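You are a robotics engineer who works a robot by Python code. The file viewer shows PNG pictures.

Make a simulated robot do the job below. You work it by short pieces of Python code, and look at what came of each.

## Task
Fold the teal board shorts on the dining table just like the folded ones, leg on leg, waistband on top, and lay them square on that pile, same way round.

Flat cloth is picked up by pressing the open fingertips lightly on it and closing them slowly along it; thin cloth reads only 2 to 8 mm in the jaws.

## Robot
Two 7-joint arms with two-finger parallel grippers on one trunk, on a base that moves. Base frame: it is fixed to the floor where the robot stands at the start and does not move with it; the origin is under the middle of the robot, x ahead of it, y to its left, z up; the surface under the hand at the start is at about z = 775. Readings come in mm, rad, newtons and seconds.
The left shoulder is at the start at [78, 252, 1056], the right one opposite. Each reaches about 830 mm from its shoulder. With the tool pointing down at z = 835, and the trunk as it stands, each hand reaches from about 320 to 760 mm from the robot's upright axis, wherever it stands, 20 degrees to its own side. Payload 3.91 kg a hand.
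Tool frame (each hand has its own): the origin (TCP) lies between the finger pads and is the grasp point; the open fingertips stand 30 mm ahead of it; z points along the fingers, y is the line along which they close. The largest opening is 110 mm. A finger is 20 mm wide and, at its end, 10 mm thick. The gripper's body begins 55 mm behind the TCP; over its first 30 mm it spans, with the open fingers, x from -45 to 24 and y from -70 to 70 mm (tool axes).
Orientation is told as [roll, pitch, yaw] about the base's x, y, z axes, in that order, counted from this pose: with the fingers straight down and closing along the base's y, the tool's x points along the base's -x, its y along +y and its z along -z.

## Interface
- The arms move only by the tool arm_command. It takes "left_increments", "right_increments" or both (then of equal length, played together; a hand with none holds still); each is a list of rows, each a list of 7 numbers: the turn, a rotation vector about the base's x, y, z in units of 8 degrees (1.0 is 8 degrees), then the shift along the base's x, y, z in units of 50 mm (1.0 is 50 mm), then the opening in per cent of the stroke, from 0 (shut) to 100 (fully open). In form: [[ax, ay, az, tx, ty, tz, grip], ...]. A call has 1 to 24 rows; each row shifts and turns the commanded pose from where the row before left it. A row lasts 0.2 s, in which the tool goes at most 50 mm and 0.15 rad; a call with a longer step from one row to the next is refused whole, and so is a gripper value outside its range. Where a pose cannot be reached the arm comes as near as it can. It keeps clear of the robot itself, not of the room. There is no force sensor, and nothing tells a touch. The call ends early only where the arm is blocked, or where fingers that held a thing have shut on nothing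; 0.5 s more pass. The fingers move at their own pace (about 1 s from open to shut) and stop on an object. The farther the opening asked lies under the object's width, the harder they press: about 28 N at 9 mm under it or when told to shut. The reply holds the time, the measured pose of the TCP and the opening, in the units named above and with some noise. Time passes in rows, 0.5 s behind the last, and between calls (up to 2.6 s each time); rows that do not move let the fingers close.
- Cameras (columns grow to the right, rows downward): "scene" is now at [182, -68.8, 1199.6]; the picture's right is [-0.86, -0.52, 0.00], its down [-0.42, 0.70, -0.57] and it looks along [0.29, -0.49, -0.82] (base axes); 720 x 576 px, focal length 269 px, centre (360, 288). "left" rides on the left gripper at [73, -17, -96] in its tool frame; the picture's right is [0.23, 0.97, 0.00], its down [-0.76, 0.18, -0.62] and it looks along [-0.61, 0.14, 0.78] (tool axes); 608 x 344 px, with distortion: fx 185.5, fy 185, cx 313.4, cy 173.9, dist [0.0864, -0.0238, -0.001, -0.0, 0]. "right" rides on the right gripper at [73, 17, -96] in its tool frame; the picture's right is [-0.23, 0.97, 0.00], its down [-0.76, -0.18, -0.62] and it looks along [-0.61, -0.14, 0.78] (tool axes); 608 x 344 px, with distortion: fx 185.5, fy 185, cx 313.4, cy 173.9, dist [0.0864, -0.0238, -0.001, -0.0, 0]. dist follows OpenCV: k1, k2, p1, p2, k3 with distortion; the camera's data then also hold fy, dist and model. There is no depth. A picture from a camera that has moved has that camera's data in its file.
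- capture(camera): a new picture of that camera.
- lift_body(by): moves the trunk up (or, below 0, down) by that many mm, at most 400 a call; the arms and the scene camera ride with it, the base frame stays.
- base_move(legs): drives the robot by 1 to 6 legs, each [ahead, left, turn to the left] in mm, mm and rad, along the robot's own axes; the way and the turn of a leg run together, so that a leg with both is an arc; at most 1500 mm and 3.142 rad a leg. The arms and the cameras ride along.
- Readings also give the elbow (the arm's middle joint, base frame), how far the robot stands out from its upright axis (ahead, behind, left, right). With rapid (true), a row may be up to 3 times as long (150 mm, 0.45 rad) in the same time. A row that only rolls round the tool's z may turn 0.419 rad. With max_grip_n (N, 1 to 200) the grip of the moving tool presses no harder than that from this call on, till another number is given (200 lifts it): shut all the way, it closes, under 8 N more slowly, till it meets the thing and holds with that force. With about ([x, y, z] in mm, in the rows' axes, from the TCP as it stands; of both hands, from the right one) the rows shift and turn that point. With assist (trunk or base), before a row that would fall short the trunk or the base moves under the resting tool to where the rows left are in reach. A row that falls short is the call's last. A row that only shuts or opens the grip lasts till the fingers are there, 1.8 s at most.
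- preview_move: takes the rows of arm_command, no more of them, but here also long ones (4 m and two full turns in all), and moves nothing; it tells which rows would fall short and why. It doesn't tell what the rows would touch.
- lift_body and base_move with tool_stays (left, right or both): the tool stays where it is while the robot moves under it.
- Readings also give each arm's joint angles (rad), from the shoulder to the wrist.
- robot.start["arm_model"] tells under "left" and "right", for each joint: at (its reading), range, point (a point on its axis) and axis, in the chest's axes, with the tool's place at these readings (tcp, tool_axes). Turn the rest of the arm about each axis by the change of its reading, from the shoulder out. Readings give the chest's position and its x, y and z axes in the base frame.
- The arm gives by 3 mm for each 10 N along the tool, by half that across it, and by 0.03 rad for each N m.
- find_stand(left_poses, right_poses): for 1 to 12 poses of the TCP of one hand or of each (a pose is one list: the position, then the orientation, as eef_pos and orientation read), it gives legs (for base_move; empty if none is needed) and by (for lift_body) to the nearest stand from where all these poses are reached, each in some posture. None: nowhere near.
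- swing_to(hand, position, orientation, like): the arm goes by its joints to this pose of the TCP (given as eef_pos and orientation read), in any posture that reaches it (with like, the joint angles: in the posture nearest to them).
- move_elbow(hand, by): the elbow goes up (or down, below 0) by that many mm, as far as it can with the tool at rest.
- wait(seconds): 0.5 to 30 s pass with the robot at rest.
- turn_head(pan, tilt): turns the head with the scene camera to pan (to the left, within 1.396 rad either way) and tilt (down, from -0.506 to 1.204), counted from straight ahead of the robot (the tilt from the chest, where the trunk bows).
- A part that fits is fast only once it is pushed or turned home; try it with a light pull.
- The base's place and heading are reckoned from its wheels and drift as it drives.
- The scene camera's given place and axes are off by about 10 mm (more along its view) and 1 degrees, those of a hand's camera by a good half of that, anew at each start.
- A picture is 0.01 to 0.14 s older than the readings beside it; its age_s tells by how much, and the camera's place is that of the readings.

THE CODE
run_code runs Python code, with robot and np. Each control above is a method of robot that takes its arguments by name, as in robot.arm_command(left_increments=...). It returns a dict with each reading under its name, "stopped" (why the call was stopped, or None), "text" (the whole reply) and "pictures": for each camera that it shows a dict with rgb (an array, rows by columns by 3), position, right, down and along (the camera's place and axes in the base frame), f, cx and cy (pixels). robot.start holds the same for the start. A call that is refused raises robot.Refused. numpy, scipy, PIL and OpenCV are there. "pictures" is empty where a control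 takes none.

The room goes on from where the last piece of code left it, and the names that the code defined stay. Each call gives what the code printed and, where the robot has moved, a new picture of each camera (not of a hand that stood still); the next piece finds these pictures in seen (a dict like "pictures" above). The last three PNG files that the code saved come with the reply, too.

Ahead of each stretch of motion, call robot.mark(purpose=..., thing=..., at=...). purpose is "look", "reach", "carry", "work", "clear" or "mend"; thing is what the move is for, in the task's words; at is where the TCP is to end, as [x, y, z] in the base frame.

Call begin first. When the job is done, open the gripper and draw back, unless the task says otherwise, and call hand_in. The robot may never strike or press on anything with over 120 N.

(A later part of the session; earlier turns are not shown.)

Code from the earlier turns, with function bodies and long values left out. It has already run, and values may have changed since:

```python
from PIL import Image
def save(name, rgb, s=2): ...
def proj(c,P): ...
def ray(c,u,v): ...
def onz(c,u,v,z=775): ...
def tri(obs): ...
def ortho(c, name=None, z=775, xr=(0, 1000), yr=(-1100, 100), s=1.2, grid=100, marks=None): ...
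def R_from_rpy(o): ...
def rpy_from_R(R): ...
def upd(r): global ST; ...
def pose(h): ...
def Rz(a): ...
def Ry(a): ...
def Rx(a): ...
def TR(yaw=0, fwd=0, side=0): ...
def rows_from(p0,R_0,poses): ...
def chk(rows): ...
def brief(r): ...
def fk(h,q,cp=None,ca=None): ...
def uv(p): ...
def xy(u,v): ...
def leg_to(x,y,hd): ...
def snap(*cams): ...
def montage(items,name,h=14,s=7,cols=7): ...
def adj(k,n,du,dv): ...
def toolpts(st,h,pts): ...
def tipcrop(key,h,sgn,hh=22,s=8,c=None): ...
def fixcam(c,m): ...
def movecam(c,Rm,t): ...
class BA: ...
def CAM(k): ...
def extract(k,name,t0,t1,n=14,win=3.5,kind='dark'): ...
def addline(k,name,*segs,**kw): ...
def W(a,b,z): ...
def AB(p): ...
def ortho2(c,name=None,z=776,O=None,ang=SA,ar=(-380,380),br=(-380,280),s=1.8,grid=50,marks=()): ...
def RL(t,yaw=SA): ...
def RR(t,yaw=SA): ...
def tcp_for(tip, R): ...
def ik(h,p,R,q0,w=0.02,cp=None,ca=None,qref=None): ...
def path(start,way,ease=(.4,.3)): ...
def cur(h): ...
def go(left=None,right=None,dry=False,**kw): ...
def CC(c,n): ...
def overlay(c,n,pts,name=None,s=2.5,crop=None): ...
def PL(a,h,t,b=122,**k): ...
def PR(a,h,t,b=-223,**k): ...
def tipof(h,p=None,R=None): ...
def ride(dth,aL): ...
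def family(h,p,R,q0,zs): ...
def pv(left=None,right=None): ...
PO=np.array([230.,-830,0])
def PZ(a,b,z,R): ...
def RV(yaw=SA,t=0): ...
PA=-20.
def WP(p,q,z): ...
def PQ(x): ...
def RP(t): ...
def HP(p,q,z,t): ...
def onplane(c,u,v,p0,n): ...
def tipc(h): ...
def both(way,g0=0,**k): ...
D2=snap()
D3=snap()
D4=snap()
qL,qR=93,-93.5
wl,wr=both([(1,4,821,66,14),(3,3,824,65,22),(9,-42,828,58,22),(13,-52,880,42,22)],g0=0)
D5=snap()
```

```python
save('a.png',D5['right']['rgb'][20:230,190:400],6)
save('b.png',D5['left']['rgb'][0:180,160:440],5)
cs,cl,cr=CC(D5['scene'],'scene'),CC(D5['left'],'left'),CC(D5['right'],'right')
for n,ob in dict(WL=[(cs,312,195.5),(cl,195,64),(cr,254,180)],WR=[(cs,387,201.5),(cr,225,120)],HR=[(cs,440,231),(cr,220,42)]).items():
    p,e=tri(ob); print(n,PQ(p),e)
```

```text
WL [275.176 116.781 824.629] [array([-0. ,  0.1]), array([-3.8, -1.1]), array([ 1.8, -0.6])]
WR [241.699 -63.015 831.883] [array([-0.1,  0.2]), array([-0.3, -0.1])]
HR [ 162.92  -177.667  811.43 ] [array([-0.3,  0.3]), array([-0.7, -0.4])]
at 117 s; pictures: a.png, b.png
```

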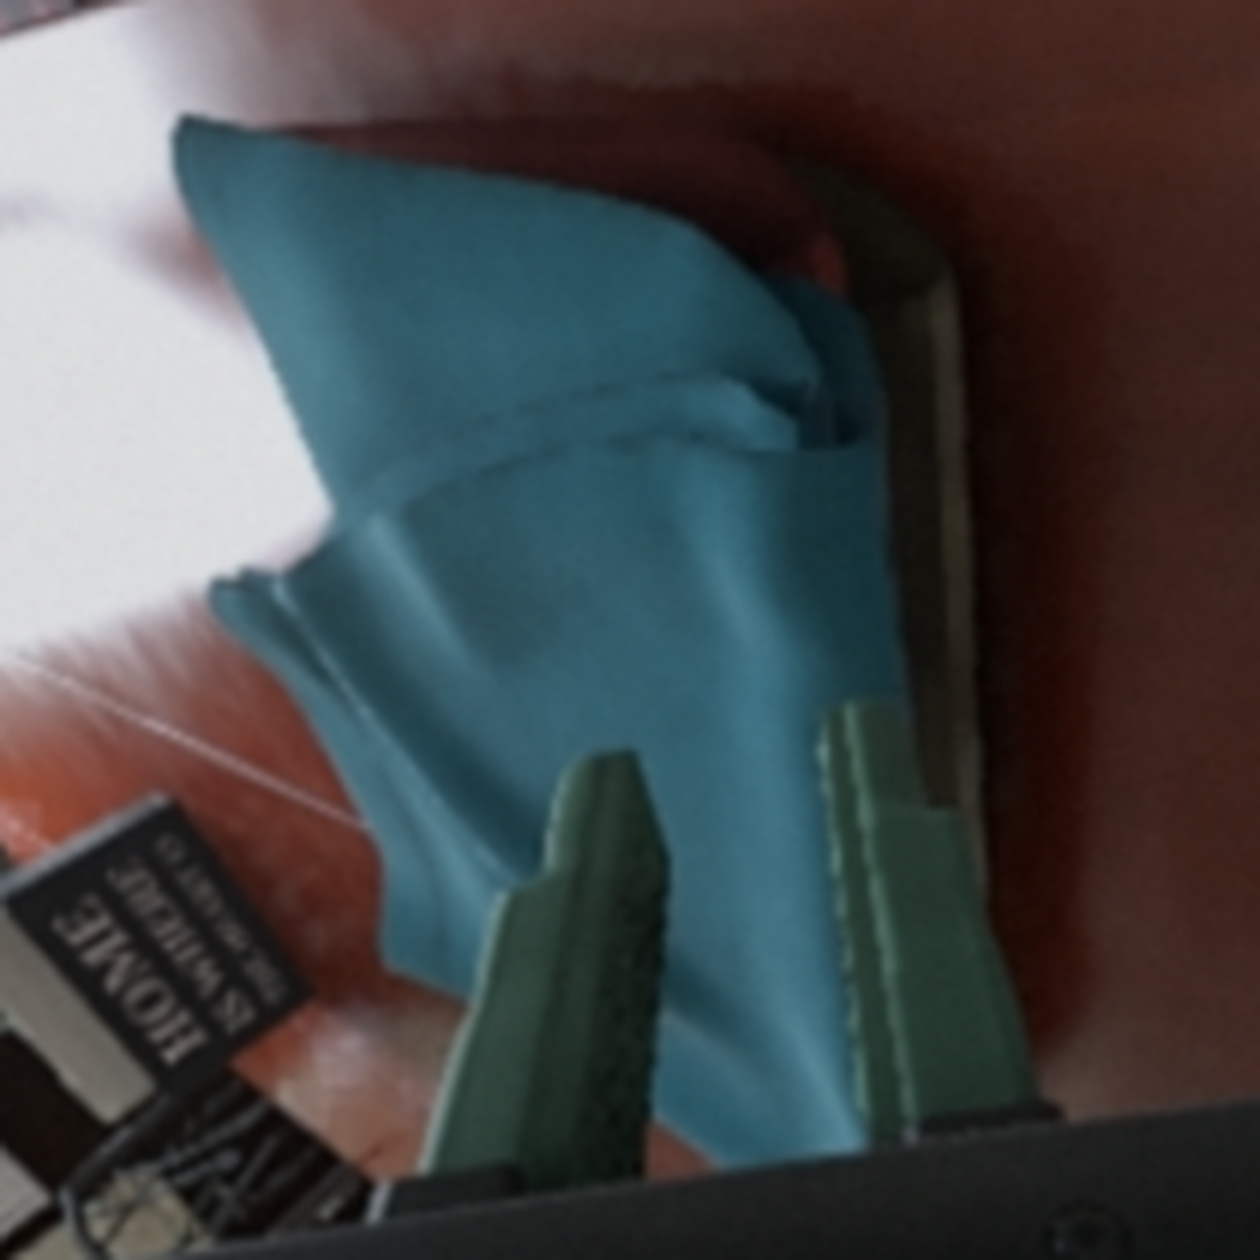

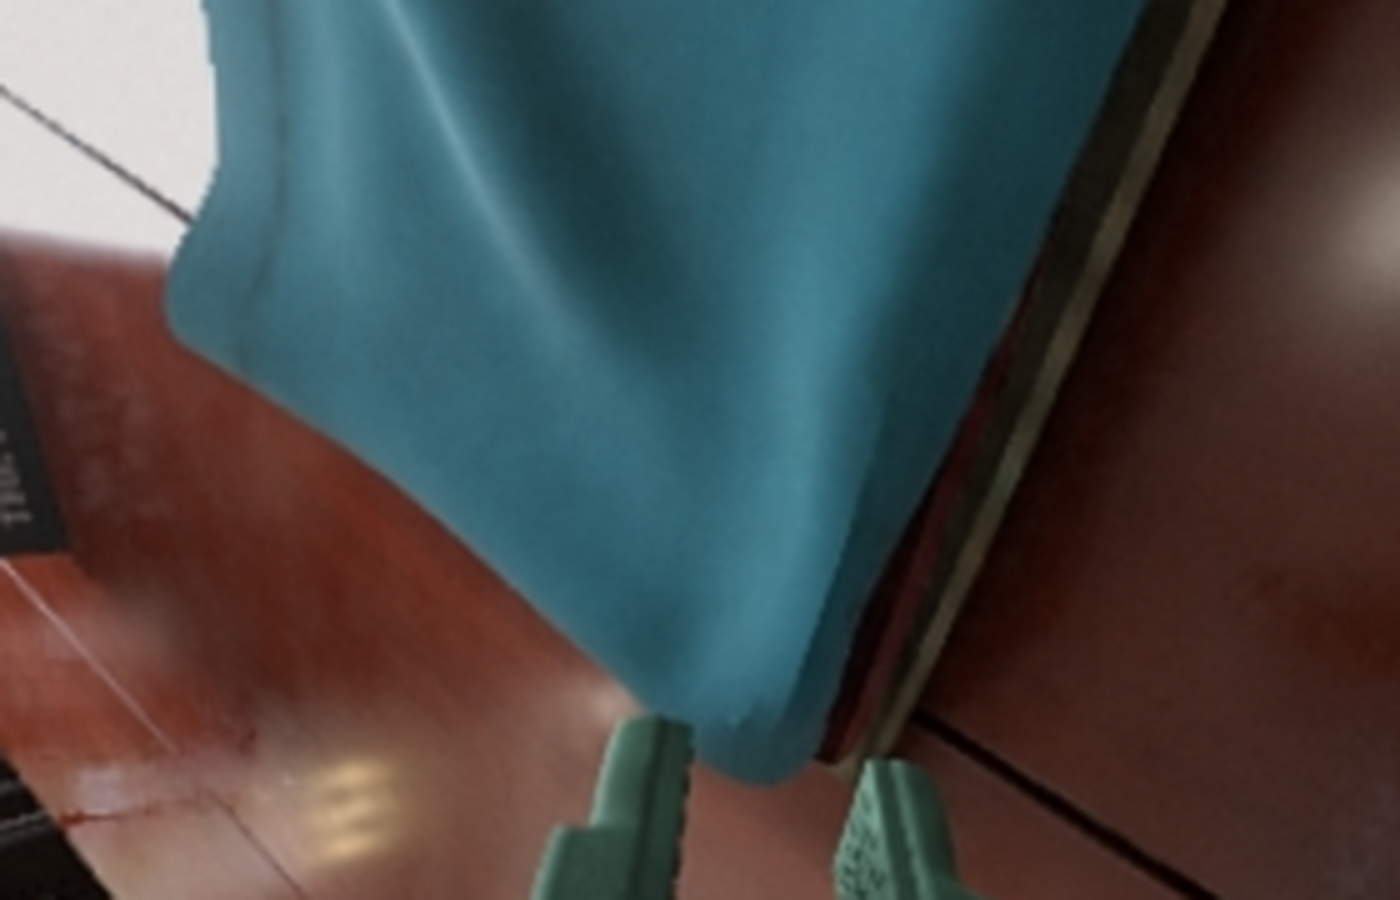

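```python
robot.mark(purpose="clear",thing="teal board shorts",at=[float(v) for v in HP(-20,-235,985,15)[0]])
wl=path((*cur('left'),22),[(10,*HP(-20,235,985,15),100)]); wr=path((*cur('right'),22),[(10,*HP(-20,-235,985,15),100)])
go(wl,wr); D6=snap()
save('a.png',D6['scene']['rgb'][170:340,260:470],7)
ims=[ortho2(CC(c['scene'],'scene'),None,z=z,O=PO,ang=PA,ar=(-80,340),br=(-220,200),s=1.8) for c,z in((D2,797),(D6,813))]
Image.fromarray(np.hstack(ims)).save('b.png')
ortho2(CC(D6['right'],'right'),'c.png',z=810,O=PO,ang=PA,ar=(-80,340),br=(-220,200),s=2.2)
```

```text
left (10, np.float64(24.6), np.float64(0.047))
right (10, np.float64(24.3), np.float64(0.047))
every row is in reach
stopped None
clock 119.6
left_eef_pos [283.8, -599.2, 1014.3]
left_orientation [-0.262, 0.009, 1.216]
left_finger_gap 110.0
left_joint angles [2.611, 0.953, -1.682, 2.096, -1.431, 1.559, -0.424]
left_elbow [192.0, -277.9, 1155.9]
right_eef_pos [123.2, -1040.2, 1014.0]
right_orientation [-0.26, -0.003, 1.225]
right_finger_gap 109.8
right_joint angles [2.356, 0.916, -1.384, 2.07, 1.627, -1.71, -0.431]
right_elbow [-142.0, -1225.8, 1114.0]
robot x, y, heading [-235.1, -654.5, -0.361]
chest position [-185.6, -675.9, 1070.1]
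>> left joints allow a turn about the tool's z of: [2.443, -3.316]
>> right joints allow a turn about the tool's z of: [3.316, -2.443]
left meas-cmd [-0.5  0.5  0.3] [-0.009  0.003 -0.006]
right meas-cmd [-0.3  1.1  0. ] [0.003 0.001 0.003]
at 120 s; pictures: scene, right, left, a.png, b.png, c.png
```

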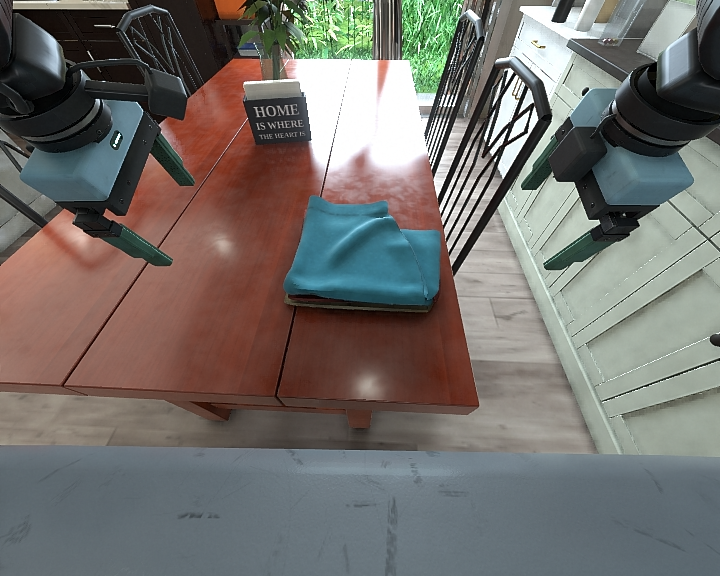

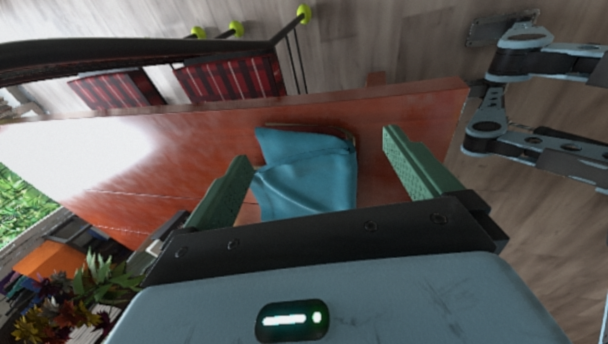

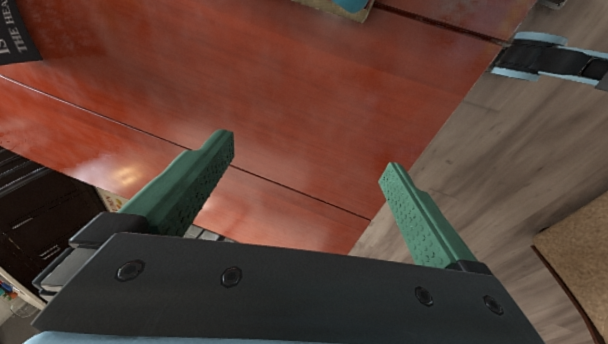

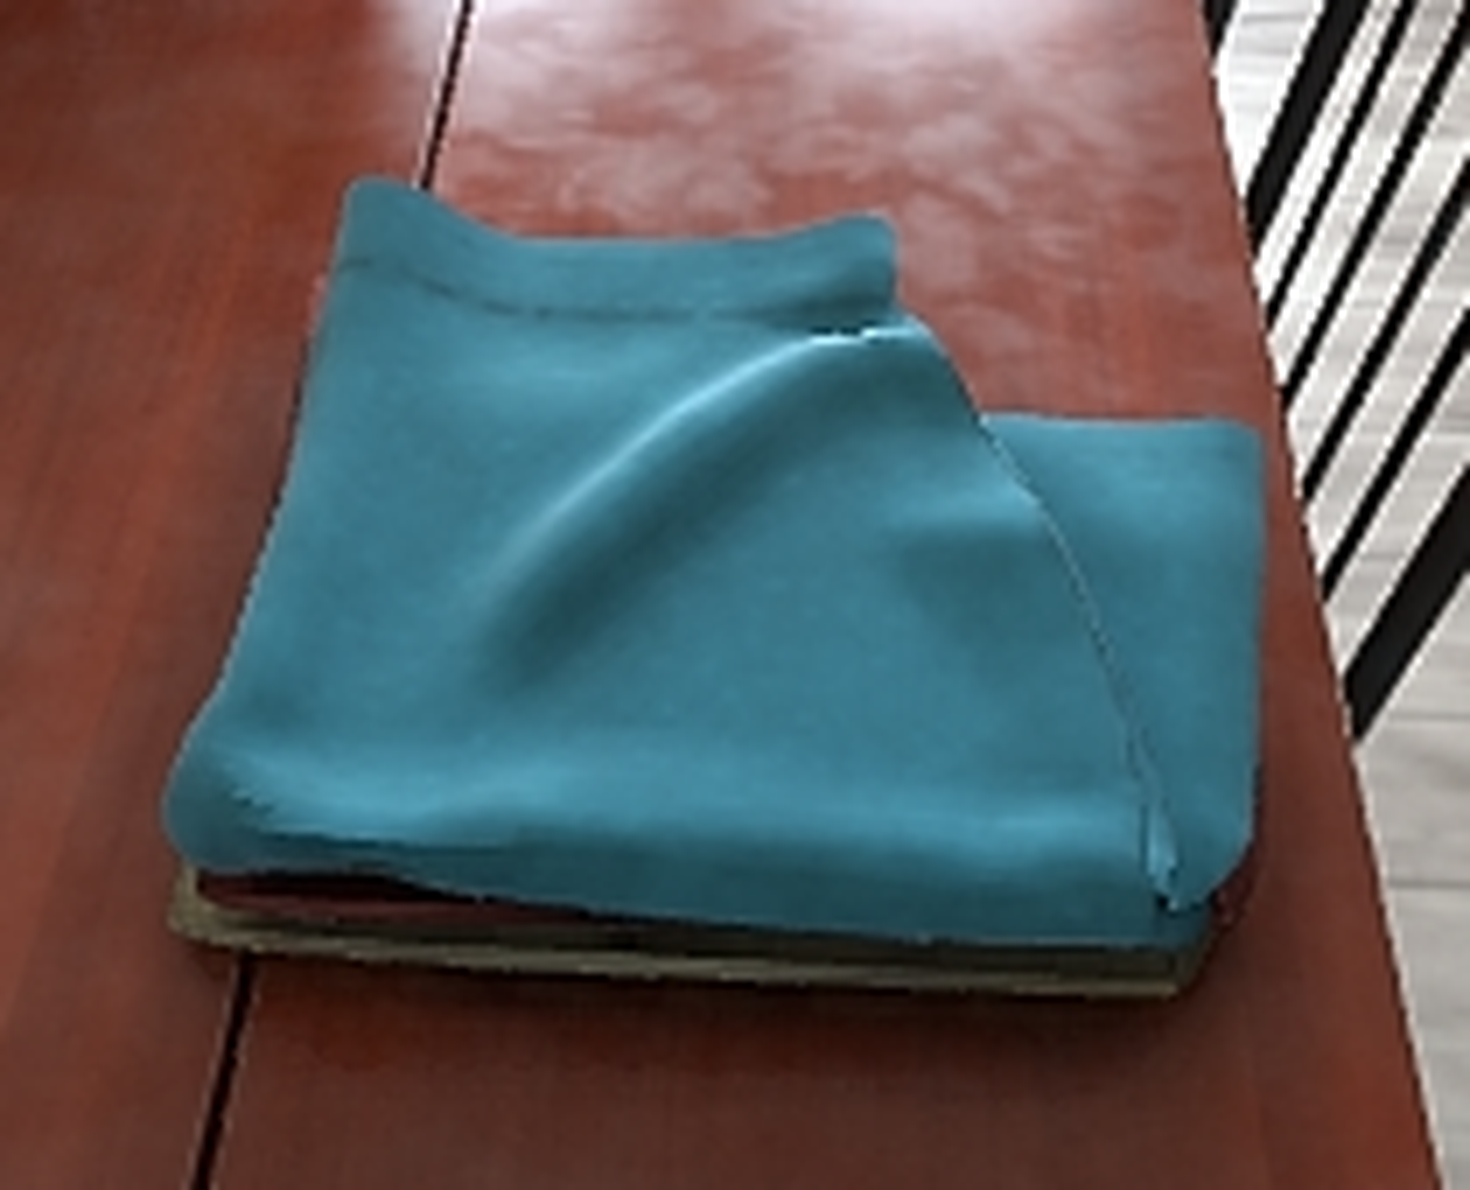

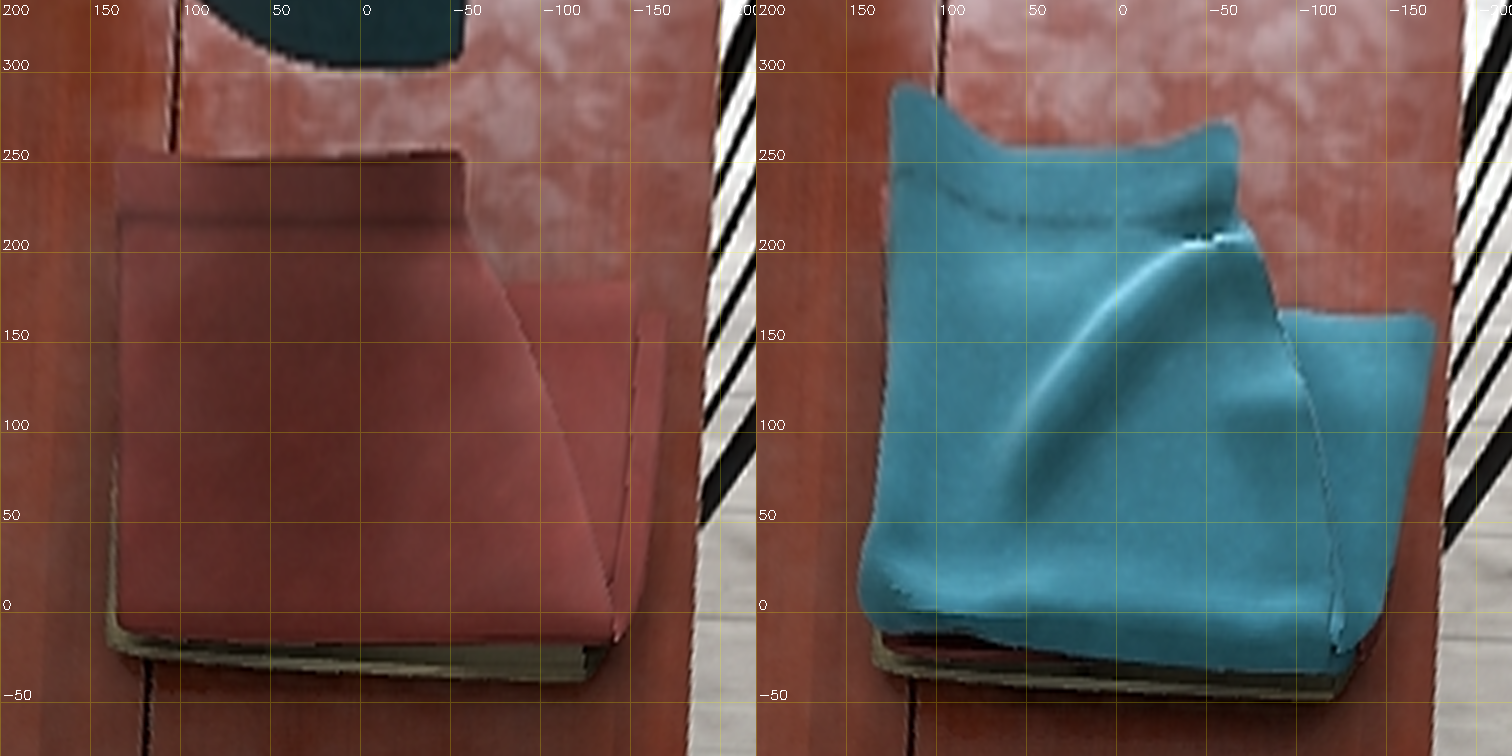

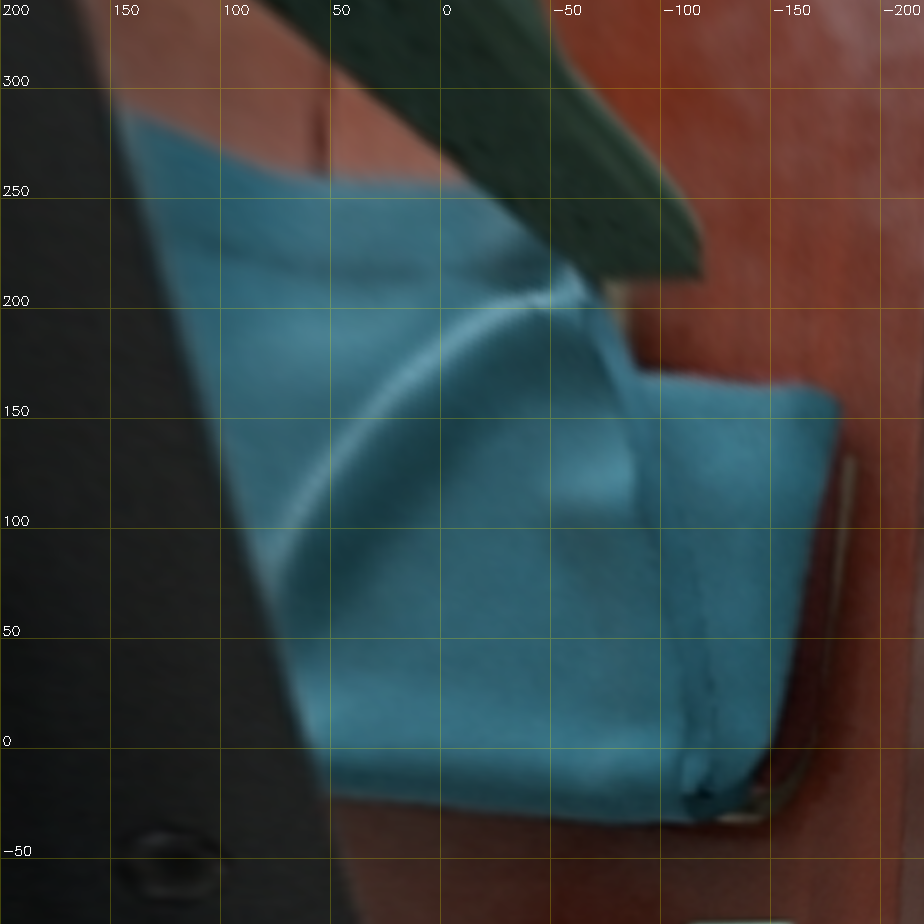

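Request:
hand_in()

```text
Handed in.
```

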